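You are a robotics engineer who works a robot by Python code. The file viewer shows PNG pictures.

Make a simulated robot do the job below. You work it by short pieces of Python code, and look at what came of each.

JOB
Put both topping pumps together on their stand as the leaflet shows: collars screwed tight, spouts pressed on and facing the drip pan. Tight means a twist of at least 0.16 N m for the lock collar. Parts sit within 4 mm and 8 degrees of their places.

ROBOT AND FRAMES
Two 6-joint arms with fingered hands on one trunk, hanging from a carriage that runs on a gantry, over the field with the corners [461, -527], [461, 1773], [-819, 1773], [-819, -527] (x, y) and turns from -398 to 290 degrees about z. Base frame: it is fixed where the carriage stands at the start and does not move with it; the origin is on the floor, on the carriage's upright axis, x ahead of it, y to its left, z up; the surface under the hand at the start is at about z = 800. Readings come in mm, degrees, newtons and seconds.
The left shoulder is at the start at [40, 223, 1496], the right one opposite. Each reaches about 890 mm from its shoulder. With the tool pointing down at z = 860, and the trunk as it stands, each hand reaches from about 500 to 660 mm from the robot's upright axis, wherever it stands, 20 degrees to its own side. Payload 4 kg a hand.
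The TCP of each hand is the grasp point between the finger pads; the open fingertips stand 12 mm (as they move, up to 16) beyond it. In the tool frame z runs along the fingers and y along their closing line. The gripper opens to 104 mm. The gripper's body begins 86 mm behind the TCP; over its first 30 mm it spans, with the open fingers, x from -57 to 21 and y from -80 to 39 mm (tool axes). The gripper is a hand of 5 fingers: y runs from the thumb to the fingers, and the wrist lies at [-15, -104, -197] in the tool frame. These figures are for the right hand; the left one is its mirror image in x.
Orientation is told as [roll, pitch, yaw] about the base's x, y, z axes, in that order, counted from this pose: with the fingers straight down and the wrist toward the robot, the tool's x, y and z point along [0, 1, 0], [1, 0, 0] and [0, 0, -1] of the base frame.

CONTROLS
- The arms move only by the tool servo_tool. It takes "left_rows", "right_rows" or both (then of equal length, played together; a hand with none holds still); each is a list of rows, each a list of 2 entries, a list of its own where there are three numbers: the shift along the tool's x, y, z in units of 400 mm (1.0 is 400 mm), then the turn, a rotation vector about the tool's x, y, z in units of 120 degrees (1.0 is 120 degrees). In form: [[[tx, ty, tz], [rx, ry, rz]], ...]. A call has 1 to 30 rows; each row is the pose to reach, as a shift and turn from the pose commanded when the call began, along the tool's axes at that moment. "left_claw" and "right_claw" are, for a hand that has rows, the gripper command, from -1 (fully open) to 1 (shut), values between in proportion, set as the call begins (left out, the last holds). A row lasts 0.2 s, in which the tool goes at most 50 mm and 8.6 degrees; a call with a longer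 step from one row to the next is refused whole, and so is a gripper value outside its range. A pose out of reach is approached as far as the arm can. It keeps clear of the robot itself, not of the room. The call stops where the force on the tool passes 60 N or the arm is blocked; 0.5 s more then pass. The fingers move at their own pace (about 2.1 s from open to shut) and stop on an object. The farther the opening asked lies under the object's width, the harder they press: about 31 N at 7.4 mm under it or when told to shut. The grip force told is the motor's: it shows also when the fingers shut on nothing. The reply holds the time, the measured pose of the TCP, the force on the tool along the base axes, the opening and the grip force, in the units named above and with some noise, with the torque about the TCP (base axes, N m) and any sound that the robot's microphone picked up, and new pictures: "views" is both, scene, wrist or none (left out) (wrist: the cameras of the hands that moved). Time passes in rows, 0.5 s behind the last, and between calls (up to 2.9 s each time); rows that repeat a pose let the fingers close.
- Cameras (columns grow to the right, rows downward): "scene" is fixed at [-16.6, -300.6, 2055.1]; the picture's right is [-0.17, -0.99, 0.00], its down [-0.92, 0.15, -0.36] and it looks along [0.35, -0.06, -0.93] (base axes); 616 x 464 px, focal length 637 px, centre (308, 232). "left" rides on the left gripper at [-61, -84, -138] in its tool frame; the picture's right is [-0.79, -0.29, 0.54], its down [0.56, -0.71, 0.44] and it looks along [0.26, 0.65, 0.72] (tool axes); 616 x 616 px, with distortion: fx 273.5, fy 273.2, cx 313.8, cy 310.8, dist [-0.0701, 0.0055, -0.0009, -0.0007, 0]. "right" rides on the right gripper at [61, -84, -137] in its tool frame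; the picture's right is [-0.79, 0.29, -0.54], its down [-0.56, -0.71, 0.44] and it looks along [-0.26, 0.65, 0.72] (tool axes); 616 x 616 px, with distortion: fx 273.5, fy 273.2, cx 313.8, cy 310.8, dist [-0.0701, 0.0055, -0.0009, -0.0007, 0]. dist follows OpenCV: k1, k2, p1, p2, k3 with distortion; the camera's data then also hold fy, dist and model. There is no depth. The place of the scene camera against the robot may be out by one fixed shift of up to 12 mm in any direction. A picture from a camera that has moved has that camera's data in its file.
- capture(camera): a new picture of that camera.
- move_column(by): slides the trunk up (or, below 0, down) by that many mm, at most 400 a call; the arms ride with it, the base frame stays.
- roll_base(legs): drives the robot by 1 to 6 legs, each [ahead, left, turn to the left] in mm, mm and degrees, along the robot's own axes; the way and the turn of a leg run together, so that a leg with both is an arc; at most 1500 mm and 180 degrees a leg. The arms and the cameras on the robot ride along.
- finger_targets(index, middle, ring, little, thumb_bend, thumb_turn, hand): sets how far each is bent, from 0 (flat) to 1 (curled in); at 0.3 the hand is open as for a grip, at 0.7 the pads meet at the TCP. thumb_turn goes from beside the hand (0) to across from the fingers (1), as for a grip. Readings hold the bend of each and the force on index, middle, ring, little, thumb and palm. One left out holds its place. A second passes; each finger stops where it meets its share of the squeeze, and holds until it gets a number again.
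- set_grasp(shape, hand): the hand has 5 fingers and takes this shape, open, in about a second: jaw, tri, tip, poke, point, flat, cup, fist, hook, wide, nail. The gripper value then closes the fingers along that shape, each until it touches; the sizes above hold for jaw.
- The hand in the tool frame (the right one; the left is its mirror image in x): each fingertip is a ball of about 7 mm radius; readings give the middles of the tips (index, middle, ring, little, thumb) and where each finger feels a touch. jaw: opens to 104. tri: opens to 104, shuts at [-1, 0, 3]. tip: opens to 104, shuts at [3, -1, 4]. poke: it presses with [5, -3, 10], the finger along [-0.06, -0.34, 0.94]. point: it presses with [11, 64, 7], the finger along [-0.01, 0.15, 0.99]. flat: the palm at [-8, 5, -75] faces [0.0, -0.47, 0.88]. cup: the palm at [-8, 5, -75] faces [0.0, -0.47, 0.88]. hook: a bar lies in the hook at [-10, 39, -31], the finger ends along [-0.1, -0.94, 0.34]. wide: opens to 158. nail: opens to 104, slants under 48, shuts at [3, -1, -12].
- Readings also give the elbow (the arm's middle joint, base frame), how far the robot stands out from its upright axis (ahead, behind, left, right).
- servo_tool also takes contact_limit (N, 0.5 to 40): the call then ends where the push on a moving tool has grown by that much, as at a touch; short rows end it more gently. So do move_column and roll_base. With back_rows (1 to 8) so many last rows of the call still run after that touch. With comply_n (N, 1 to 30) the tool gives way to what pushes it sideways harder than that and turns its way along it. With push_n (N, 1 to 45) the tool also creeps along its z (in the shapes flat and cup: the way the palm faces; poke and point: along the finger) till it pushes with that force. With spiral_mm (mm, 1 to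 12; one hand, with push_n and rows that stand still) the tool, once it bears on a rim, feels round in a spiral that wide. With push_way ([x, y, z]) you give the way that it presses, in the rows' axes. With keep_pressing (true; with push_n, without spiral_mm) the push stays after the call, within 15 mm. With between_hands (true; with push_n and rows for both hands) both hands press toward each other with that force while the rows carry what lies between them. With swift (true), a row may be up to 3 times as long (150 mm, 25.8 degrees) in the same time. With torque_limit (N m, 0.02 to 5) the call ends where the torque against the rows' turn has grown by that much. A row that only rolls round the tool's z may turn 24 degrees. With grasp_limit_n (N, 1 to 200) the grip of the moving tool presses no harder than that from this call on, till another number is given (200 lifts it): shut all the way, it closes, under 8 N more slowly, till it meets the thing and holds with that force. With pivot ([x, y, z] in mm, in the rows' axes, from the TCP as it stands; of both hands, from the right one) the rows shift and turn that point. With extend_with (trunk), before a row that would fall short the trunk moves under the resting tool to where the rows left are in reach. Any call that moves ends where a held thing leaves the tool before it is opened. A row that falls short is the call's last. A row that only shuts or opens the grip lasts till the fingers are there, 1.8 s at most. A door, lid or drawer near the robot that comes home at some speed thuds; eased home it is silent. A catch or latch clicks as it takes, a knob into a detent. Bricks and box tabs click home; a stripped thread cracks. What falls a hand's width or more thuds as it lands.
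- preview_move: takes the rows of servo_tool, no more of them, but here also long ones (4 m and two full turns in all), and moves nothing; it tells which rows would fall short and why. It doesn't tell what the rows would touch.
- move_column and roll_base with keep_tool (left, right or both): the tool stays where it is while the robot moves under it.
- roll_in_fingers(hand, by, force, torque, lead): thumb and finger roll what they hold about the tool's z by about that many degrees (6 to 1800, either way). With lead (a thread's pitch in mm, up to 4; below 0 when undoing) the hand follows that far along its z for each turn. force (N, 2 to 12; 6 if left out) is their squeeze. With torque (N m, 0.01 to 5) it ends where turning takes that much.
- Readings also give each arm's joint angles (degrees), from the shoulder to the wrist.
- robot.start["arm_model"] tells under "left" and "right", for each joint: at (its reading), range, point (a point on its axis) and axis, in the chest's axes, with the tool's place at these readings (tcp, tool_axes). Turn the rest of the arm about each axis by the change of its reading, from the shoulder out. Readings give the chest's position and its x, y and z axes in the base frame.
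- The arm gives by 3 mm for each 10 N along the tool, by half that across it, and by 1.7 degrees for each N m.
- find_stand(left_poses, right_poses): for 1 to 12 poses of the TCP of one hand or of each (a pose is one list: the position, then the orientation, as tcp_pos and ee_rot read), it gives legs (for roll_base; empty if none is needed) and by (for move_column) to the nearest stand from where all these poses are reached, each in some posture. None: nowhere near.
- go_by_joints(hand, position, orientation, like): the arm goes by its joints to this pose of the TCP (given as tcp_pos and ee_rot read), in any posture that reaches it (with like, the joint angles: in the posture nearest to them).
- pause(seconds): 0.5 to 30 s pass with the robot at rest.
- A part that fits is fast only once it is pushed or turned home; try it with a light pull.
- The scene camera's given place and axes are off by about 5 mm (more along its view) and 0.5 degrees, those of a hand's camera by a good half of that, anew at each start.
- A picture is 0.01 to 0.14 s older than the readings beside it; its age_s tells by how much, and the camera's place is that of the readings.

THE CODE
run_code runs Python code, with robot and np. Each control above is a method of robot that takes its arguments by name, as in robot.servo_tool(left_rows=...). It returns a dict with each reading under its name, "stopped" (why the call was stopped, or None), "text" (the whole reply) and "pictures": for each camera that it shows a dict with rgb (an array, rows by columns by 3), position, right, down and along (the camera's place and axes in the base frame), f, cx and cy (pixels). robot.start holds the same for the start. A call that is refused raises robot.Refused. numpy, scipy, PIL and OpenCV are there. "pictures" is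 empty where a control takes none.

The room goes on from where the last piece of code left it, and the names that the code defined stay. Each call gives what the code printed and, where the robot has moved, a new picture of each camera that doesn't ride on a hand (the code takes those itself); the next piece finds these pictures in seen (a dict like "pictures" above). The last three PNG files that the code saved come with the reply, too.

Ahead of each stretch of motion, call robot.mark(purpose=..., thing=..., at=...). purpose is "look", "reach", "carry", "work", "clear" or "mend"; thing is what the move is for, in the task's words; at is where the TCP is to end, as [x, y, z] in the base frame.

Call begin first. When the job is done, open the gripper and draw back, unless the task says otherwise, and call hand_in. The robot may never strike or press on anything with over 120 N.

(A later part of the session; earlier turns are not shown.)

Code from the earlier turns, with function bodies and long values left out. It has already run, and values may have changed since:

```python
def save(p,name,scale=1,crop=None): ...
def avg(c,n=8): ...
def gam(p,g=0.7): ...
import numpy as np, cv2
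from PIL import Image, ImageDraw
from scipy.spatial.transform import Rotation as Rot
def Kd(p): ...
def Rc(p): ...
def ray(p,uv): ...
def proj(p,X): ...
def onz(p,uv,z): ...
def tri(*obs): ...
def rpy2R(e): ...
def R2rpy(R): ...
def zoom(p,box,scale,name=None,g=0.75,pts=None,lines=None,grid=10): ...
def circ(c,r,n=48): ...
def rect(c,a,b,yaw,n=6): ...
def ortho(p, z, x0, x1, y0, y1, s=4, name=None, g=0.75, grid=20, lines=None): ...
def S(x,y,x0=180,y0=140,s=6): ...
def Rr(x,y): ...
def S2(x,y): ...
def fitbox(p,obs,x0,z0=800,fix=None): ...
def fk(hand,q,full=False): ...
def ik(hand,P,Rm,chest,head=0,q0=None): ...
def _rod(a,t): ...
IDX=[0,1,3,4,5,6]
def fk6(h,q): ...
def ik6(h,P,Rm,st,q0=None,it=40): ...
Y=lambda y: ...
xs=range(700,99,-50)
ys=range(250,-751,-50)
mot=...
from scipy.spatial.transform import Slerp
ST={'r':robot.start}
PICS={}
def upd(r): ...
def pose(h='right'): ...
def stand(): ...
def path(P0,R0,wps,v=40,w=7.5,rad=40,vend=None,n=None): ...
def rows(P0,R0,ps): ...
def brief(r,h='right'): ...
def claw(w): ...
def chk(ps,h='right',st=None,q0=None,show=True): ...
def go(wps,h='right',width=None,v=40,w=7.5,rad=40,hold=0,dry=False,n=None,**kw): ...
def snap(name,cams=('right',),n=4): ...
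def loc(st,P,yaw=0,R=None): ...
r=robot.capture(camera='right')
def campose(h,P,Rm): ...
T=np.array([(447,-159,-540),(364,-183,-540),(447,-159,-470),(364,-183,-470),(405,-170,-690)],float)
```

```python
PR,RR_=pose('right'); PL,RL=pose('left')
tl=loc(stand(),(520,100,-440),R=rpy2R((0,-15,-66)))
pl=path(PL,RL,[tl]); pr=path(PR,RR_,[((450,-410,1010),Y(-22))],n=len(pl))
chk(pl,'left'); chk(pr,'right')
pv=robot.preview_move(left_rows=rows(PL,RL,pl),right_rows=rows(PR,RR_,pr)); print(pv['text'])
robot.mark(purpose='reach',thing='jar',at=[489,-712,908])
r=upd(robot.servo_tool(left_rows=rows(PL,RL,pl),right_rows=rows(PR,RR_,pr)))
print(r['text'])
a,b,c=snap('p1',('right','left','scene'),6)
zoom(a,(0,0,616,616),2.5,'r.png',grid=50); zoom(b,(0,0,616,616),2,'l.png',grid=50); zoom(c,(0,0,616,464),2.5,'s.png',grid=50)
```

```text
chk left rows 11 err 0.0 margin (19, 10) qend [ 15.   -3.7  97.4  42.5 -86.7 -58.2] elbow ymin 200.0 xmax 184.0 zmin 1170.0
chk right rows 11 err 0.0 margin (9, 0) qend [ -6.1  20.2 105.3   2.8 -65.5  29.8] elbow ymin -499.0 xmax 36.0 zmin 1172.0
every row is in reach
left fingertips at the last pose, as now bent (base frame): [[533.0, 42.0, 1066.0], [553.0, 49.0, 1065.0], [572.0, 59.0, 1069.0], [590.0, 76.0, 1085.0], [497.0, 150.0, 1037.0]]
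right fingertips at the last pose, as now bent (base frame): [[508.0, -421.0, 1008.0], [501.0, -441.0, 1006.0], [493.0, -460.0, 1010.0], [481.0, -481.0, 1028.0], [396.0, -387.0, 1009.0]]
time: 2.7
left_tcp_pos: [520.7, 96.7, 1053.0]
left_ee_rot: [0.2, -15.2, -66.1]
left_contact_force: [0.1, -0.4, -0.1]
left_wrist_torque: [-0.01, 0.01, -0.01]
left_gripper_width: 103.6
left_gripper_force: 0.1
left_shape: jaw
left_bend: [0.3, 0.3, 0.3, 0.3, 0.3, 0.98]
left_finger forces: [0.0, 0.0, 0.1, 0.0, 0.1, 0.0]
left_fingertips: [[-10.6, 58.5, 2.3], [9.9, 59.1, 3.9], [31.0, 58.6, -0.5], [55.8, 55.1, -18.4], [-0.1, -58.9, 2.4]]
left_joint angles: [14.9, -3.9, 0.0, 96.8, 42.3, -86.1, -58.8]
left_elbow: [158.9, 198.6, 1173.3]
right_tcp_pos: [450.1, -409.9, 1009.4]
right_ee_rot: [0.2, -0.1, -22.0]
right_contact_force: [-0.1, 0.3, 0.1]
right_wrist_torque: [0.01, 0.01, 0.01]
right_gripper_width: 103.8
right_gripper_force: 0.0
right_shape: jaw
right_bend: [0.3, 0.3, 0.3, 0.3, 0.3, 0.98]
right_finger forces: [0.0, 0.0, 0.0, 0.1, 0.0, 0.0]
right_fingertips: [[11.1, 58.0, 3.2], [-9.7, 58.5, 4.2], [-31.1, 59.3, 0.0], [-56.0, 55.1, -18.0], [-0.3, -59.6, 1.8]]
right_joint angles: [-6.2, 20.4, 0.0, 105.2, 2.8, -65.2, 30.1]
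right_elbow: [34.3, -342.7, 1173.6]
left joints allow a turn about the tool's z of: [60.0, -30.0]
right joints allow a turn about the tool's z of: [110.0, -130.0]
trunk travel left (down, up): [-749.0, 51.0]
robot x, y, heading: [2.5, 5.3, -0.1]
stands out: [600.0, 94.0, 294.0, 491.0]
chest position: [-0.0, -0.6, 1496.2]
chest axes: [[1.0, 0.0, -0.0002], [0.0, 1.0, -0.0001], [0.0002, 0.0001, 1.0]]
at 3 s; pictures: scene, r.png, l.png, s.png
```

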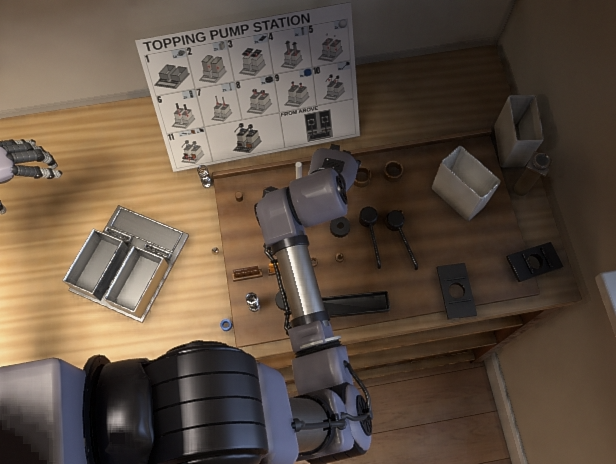

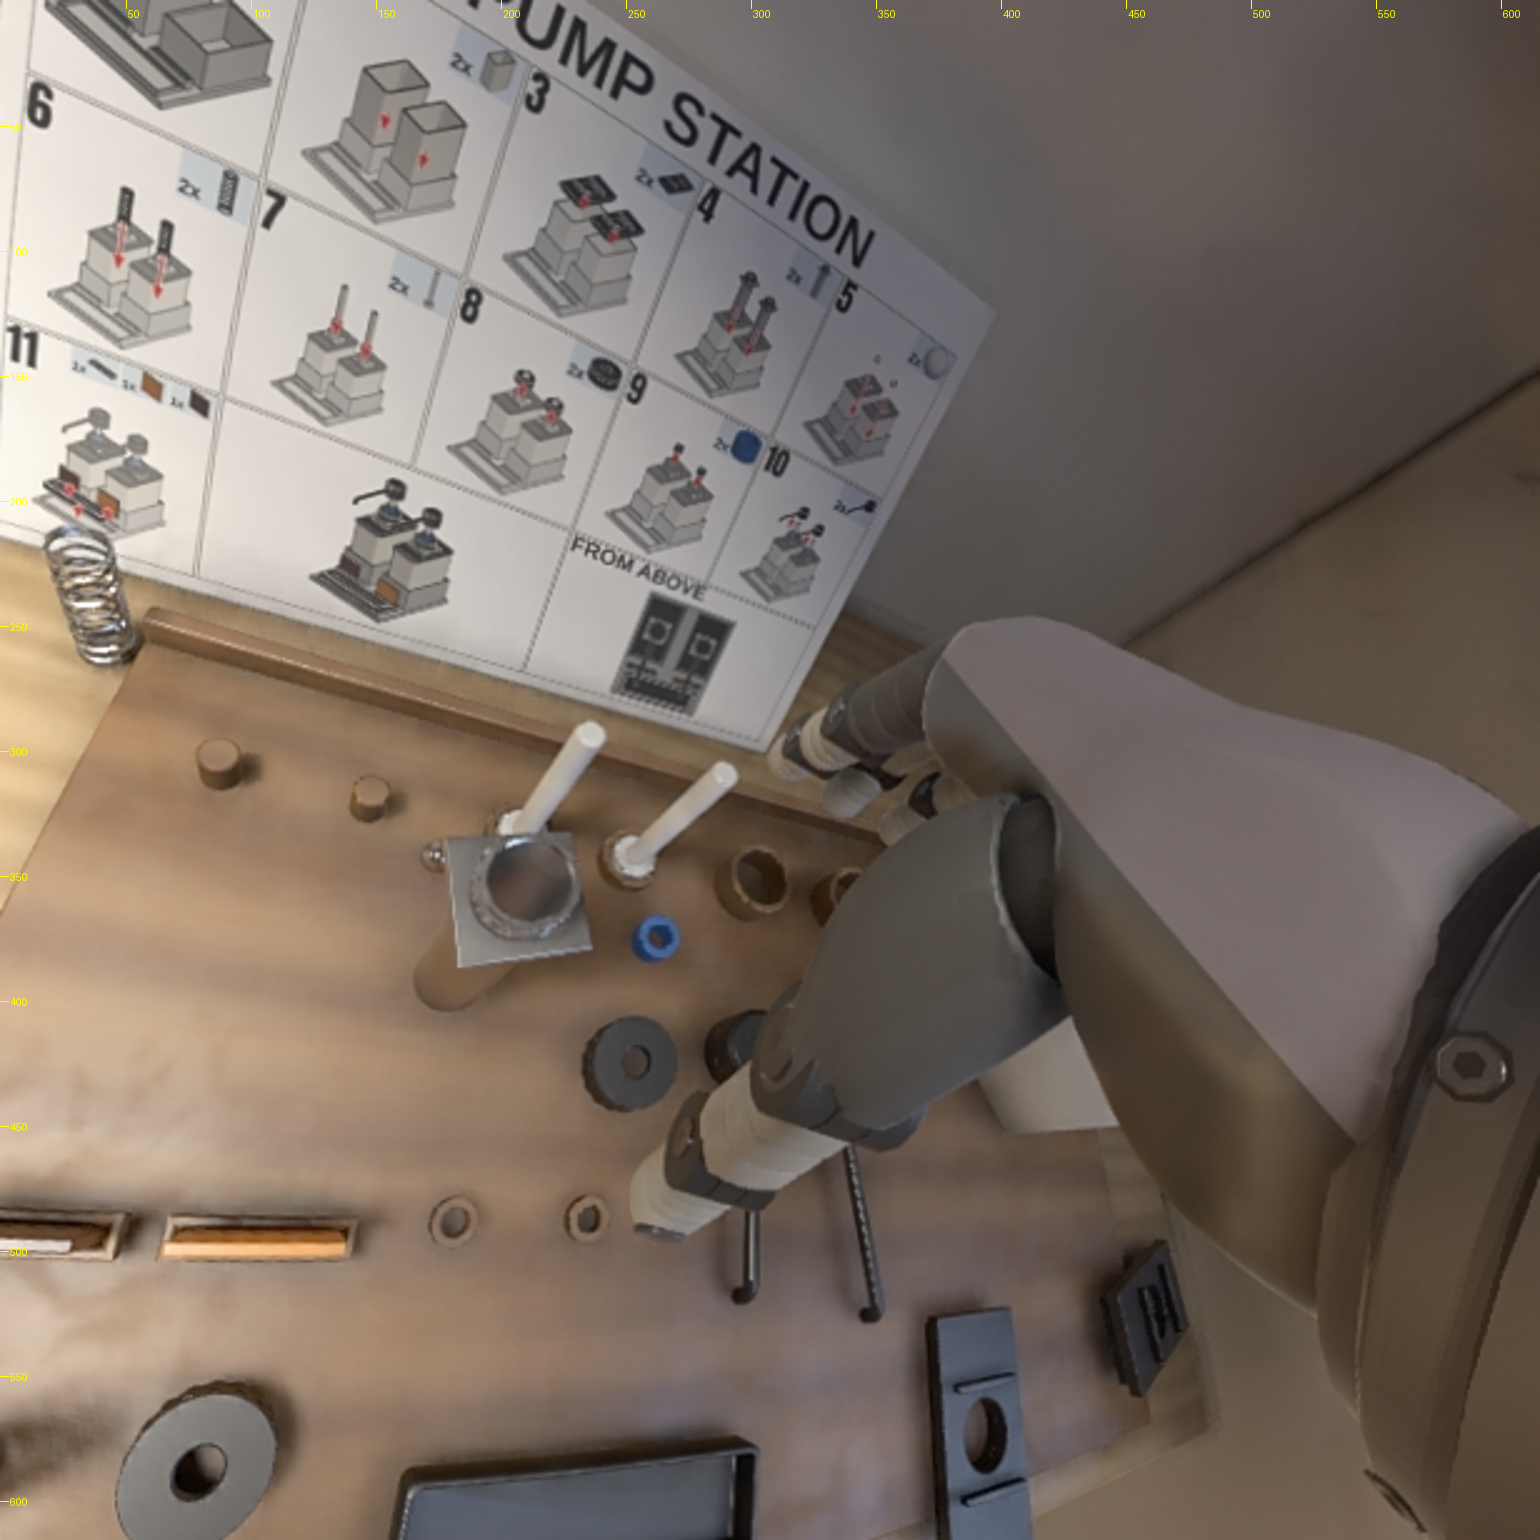

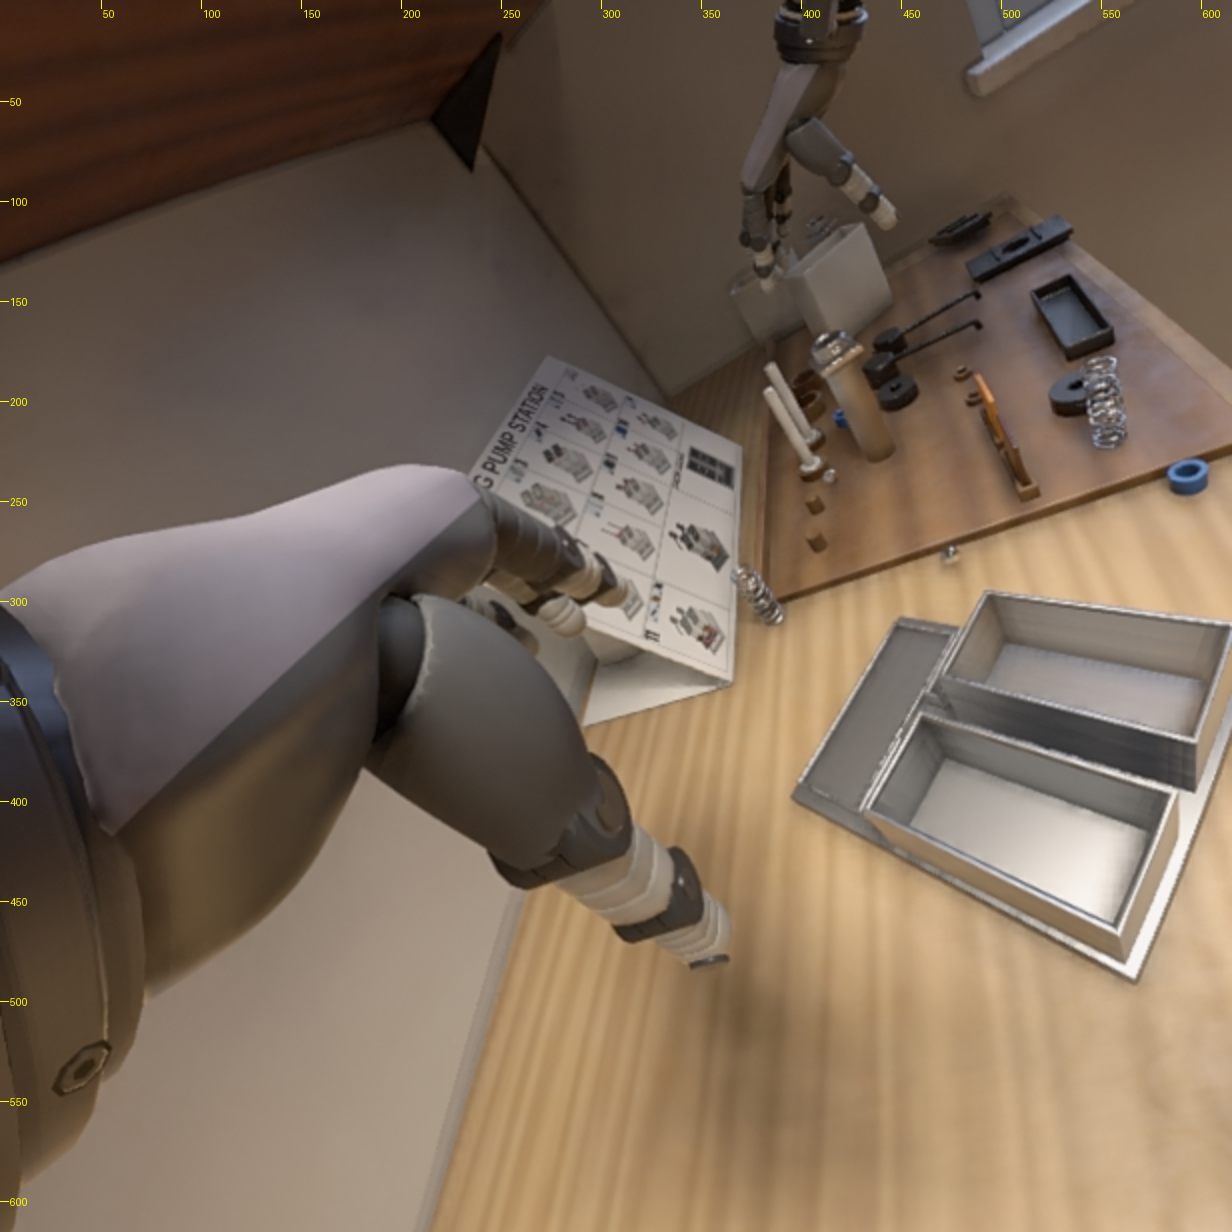

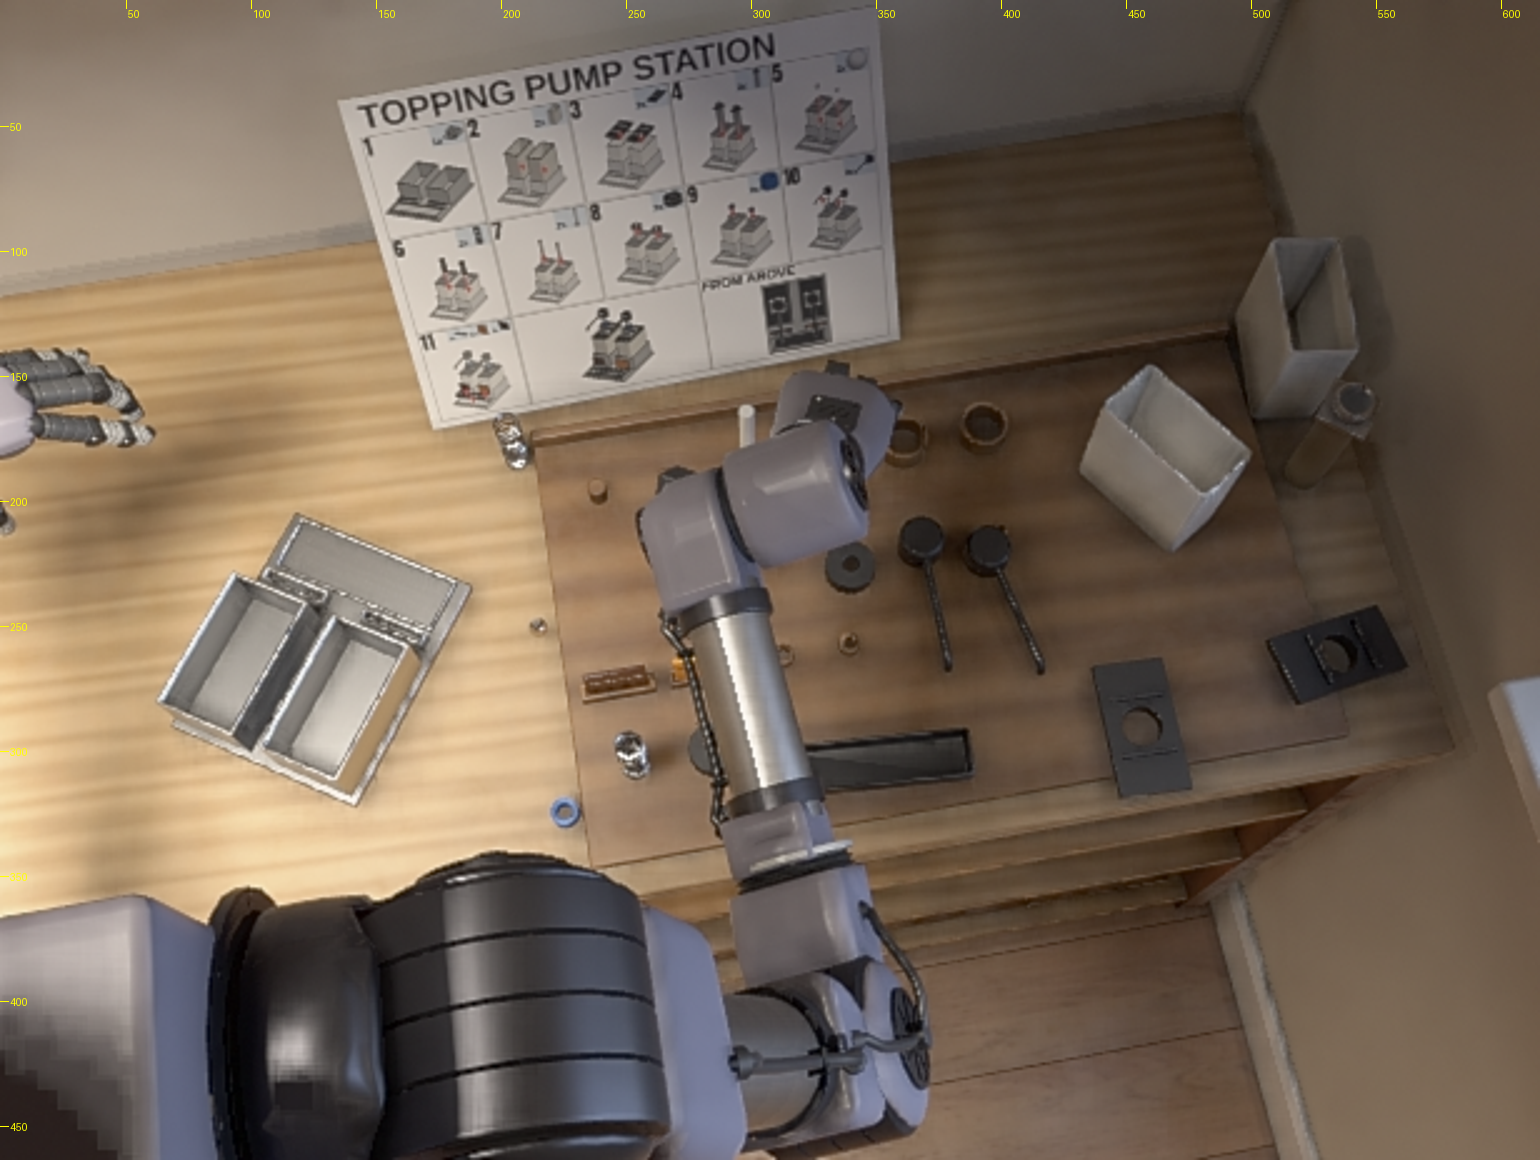

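```python
s0,r0,r1,l1=PICS['p0_s'],PICS['p0_r'],PICS['p1_r'],PICS['p1_l']
TR=tri((r0,(434,213.5)),(r1,(398,125)),(l1,(273,177.5)),(s0,(350.5,2.5))); BR=tri((r1,(306.5,301)),(l1,(370,222)),(s0,(359.3,135.5))); BL=tri((r0,(173,208.5)),(l1,(366,342)),(s0,(173,171.3))); TL=tri((r0,(259.2,56.2)),(s0,(134.5,39.8)))
print(TR,BR,BL,TL)
def warp(p,O,U,V,W,H,s):
    X=(O+((np.arange(int(W*s))+.5)/s)[None,:,None]*U+((np.arange(int(H*s))+.5)/s)[:,None,None]*V)
    uv=proj(p,X.reshape(-1,3)).reshape(X.shape[0],X.shape[1],2).astype(np.float32)
    return cv2.remap(p['f32'],uv[...,0],uv[...,1],cv2.INTER_CUBIC)
U=BR[0]-BL[0]; W=np.linalg.norm(U); U/=W; V=BR[0]-TR[0]; V-=U*(V@U); H=np.linalg.norm(V); V/=H; O=BL[0]-V*H
print(W,H,U,V)
LF=(O,U,V,W,H)
im=warp(r1,O,U,V,W,H,3.6); Image.fromarray((255*(np.clip(im,0,255)/255)**.7).astype(np.uint8)).save('a.png')
zoom(r1,(0,140,200,260),7.5,'b.png',g=.9); zoom(r1,(220,205,320,300),10,'c.png',g=.8)
```

```text
(array([ 812.9, -531.5, 1061.5]), [2.85, 4.16, 1.75, 4.39]) (array([ 656.9, -531.9,  812.2]), [5.21, 1.17, 2.7]) (array([ 644.6, -115.8,  801. ]), [3.19, 1.56, 2.32]) (array([ 804.7, -105.7, 1056. ]), [1.18, 0.98])
416.45360544910955 293.88430556775177 [ 0. -1.  0.] [-0.5 -0.  -0.8]
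at 3 s; pictures: a.png, b.png, c.png
```

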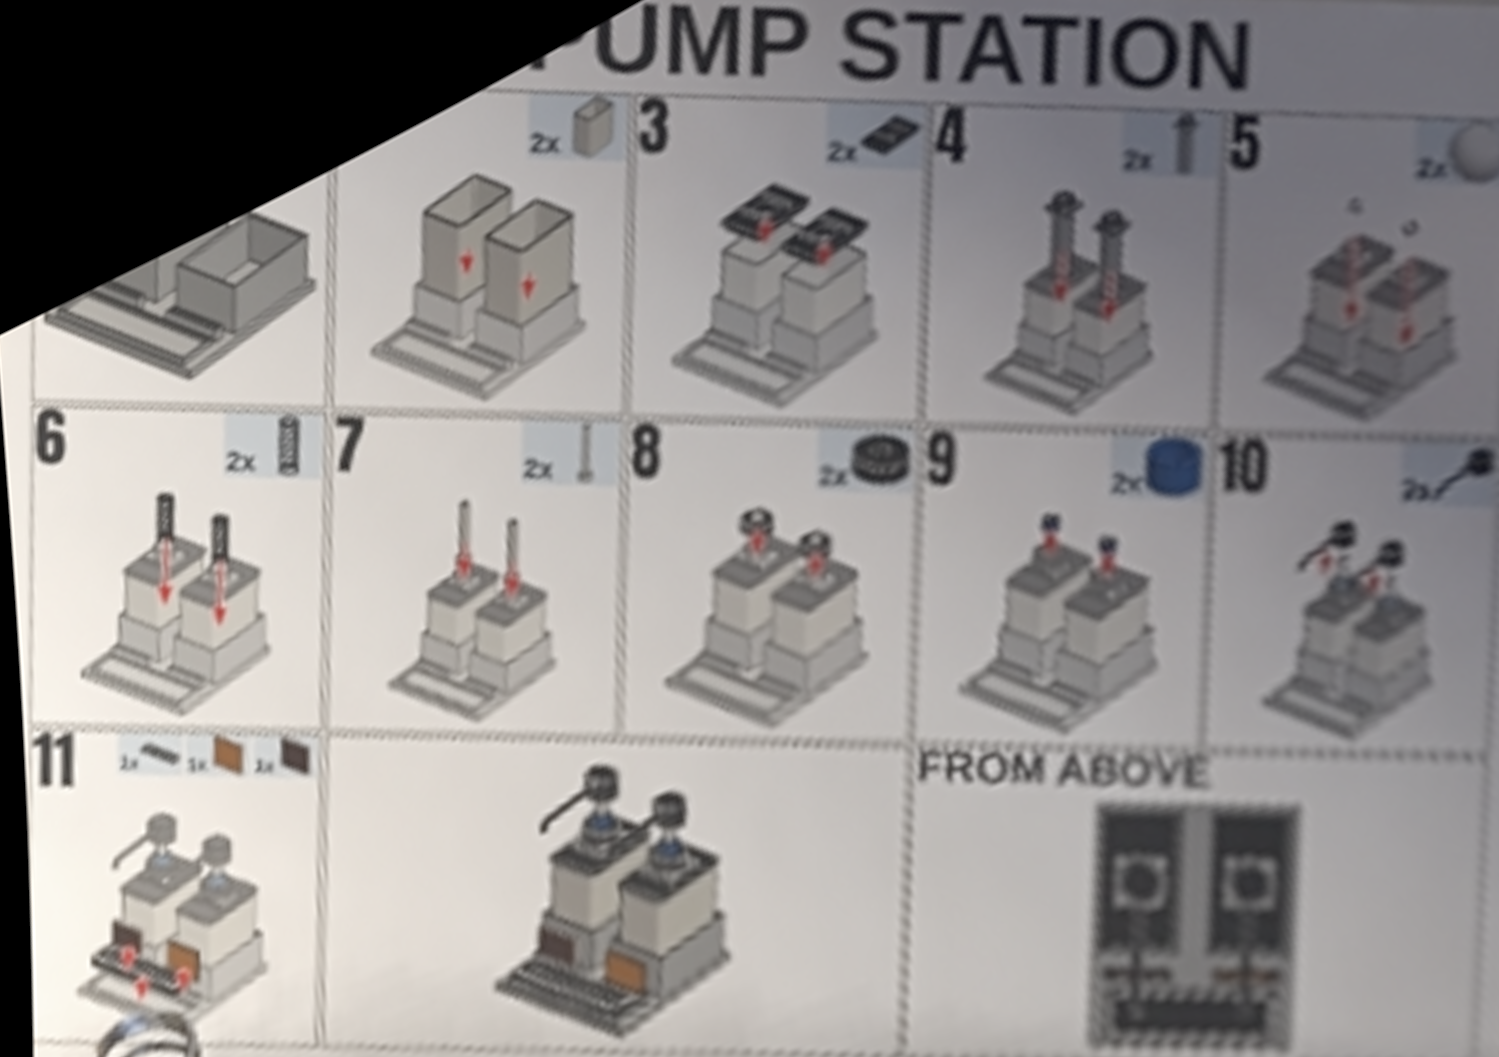

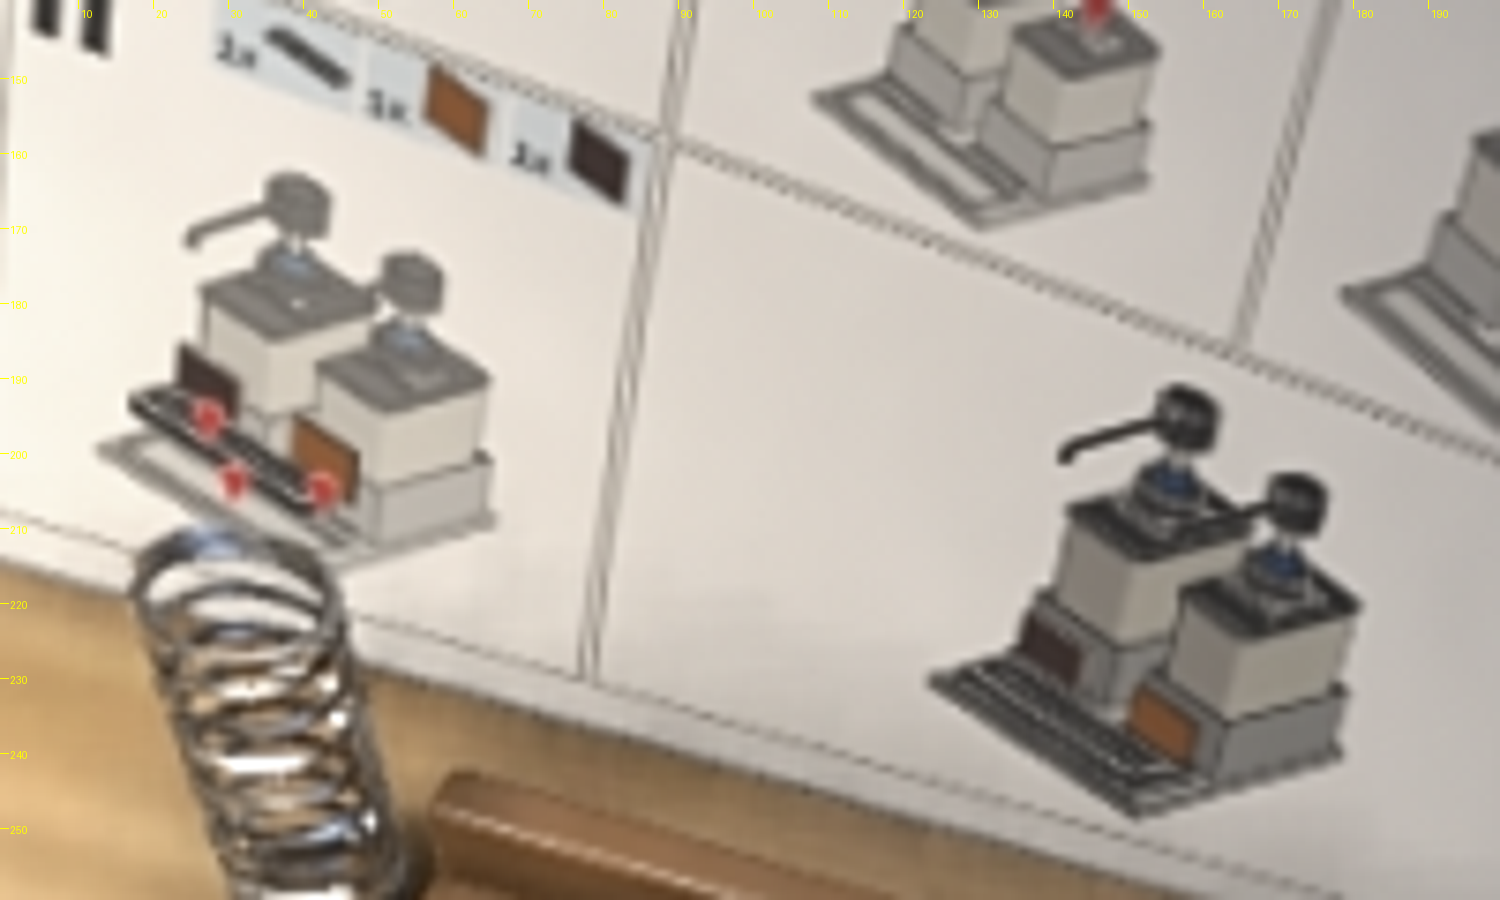

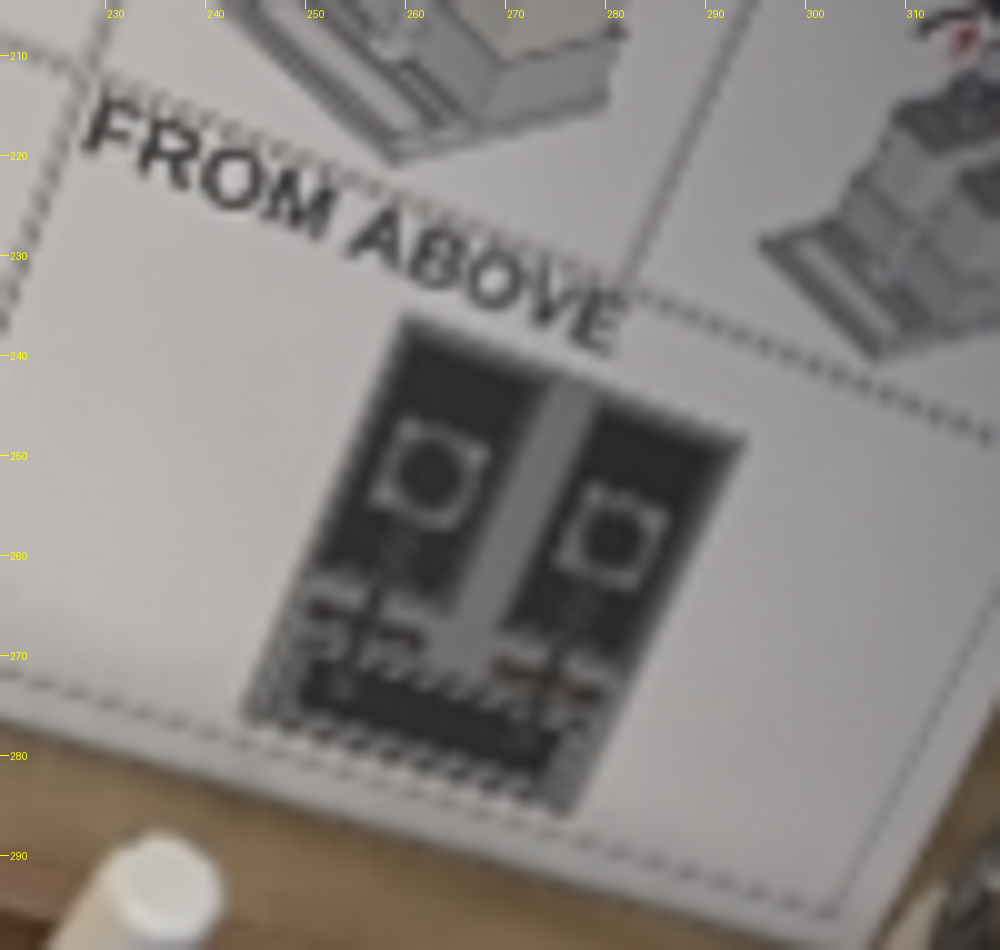

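```python
ba = r'''
from scipy.sparse import lil_matrix
CAL={c:np.zeros(6) for c in ['scene','right','left']}
TRK=[]
def setcam(p,x=None,dx=None):
    x=CAL[p['cam']] if x is None else x
    if dx is None: dx=p.get('dx',np.zeros(6))
    y=x+dx; pos,M=p['raw']
    p['position']=pos+M.T@y[:3]
    p['right'],p['down'],p['along']=cv2.Rodrigues(np.radians(y[3:]))[0]@M
def applycal():
    for p in PICS.values(): setcam(p)
def fproj(p,X):
    c=(np.asarray(X,float).reshape(-1,3)-p['position'])@Rc(p).T; K,d=Kd(p)
    xn=c[:,0]/c[:,2]; yn=c[:,1]/c[:,2]; r2=xn*xn+yn*yn; k=1+d[0]*r2+d[1]*r2*r2
    uv=np.c_[K[0,0]*(xn*k+2*d[2]*xn*yn+d[3]*(r2+2*xn*xn))+K[0,2],K[1,1]*(yn*k+d[2]*(r2+2*yn*yn)+2*d[3]*xn*yn)+K[1,2]]
    uv[(c[:,2]<1)|(r2>4)]=-999
    return uv[0] if np.ndim(X)==1 else uv
proj=fproj
def gray(p):
    if 'g' not in p: p['g']=np.log(p['f32'].mean(2)+12).astype(np.float32)
    return p['g']
def patch(p,X,U,V,half,step):
    t=np.arange(-half,half+1e-6,step); G=X+t[None,:,None]*U+t[:,None,None]*V
    uv=proj(p,G.reshape(-1,3)).reshape(len(t),len(t),2).astype(np.float32)
    if uv.min()<1 or uv[...,0].max()>p['f32'].shape[1]-2 or uv[...,1].max()>p['f32'].shape[0]-2: return None
    return cv2.remap(gray(p),uv[...,0],uv[...,1],cv2.INTER_CUBIC)
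def track(X,U,V,ref,names,half=14,search=12,step=.5,blur=1.2,minc=.85):
    X=np.array(X,float); a=patch(PICS[ref],X,U,V,half,step)
    if a is None: return None
    a=cv2.GaussianBlur(a,(0,0),blur/step); out={ref:proj(PICS[ref],X)}
    gx=np.gradient(a); ev=np.linalg.eigvalsh(np.cov(np.array([g.ravel() for g in gx])))
    if ev[0]<.12*ev[1] or a.std()<.04: return None
    for n in names:
        if n==ref: continue
        b=patch(PICS[n],X,U,V,half+search,step)
        if b is None: continue
        b=cv2.GaussianBlur(b,(0,0),blur/step); m=cv2.matchTemplate(b,a,cv2.TM_CCOEFF_NORMED); i,j=np.unravel_index(m.argmax(),m.shape)
        if m[i,j]<minc or min(i,j)==0 or max(i,j)==len(m)-1: continue
        di=.5*(m[i-1,j]-m[i+1,j])/(m[i-1,j]-2*m[i,j]+m[i+1,j]); dj=.5*(m[i,j-1]-m[i,j+1])/(m[i,j-1]-2*m[i,j]+m[i,j+1])
        out[n]=proj(PICS[n],X+((j+dj)*step-search)*U+((i+di)*step-search)*V)
    return out if len(out)>1 else None
def tri2(t): return tri(*[(PICS[n],np.array(uv,float)) for n,uv in t.items()])
def bundle(trk,sig=.35,verbose=True):
    names=sorted({n for t in trk for n in t}); cams=['scene','right','left']
    X0=np.array([tri2(t)[0] for t in trk])
    obs={n:([i for i,t in enumerate(trk) if n in t],np.array([t[n] for t in trk if n in t],float)) for n in names}
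    nc=18+6*len(names)
    x0=np.r_[np.concatenate([CAL[c] for c in cams]),np.concatenate([PICS[n].get('dx',np.zeros(6)) for n in names]),X0.ravel()]
    pri=np.r_[[8,8,8,.5,.5,.5],[2.5,2.5,2.5,.3,.3,.3]*2,np.concatenate([[.3,.3,.3,.08,.08,.08] if PICS[n]['cam']!='scene' else [.01,.01,.01,.001,.001,.001] for n in names])]
    def f(x):
        X=x[nc:].reshape(-1,3); out=[x[:nc]/pri]
        for k,n in enumerate(names):
            p=PICS[n]; ci=cams.index(p['cam']); setcam(p,x[6*ci:6*ci+6],x[18+6*k:24+6*k])
            e=(proj(p,X[obs[n][0]])-obs[n][1])/sig; m=np.linalg.norm(e,axis=1,keepdims=True)+1e-9
            out.append((e*np.sqrt(4*np.log1p(m*m/4))/m).ravel())
        return np.concatenate(out)
    m=len(f(x0)); A=lil_matrix((m,len(x0)),dtype=int); A[range(nc),range(nc)]=1; r0=nc
    for k,n in enumerate(names):
        ci=cams.index(PICS[n]['cam'])
        for i in obs[n][0]:
            A[r0:r0+2,6*ci:6*ci+6]=1; A[r0:r0+2,18+6*k:24+6*k]=1; A[r0:r0+2,nc+3*i:nc+3*i+3]=1; r0+=2
    from scipy.optimize._numdiff import approx_derivative,group_columns
    import scipy.sparse as sp, scipy.sparse.linalg as spl
    A=A.tocsr(); g=group_columns(A); x=x0.copy(); lam=1e-4; c=(f(x)**2).sum()
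    for it in range(40):
        J=approx_derivative(f,x,abs_step=1e-4,method='2-point',sparsity=(A,g)); H=(J.T@J).tocsc(); gr=J.T@f(x)
        for k in range(8):
            d=spl.spsolve(H+lam*sp.diags(H.diagonal()),-gr); c2=(f(x+d)**2).sum()
            if c2<c: break
            lam*=10
        if c2>=c: break
        x=x+d; lam=max(lam/10,1e-9); done=c-c2<1e-2; c=c2
        if done: break
    f(x); X=x[nc:].reshape(-1,3)
    for i,cn in enumerate(cams): CAL[cn]=x[6*i:6*i+6].copy()
    for k,n in enumerate(names): PICS[n]['dx']=x[18+6*k:24+6*k].copy()
    applycal()
    if verbose:
        lu=spl.splu(H); sd=np.sqrt([lu.solve(np.eye(len(x),1,-i).ravel())[i] for i in range(18)])
        with np.printoptions(precision=2):
            for i,cn in enumerate(cams): print(cn,CAL[cn],'sd',sd[6*i:6*i+6])
            for n in names:
                e=np.linalg.norm(proj(PICS[n],X[obs[n][0]])-obs[n][1],axis=1); print(' ',n,len(e),'med %.2f max %.2f'%(np.median(e),e.max()),PICS[n]['dx'])
    return X
'''
open('ba.py','w').write(ba); exec(ba)
O,U,V,W,H=LF
def leaftracks(names,ref='p0_s',search=14):
    O,U,V,W,H=LF; out=[]
    for a in np.arange(25,W-10,32):
        for b in np.arange(25,H-10,32):
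            t=track(O+a*U+b*V,U,V,ref,names,half=16,search=search,blur=1.8,minc=.88)
            if t: out.append(t)
    return out
LT=leaftracks(['p0_r','p1_r','p1_l'])
print(len(LT),[sum(n in t for t in LT) for n in ['p0_r','p1_r','p1_l']])
zoom(l1,(380,90,616,330),6,'a.png'); zoom(l1,(385,280,616,500),6,'b.png'); zoom(r1,(60,270,380,616),4.5,'c.png')
```

```text
87 [76, 64, 54]
at 3 s; pictures: a.png, b.png, c.png
```

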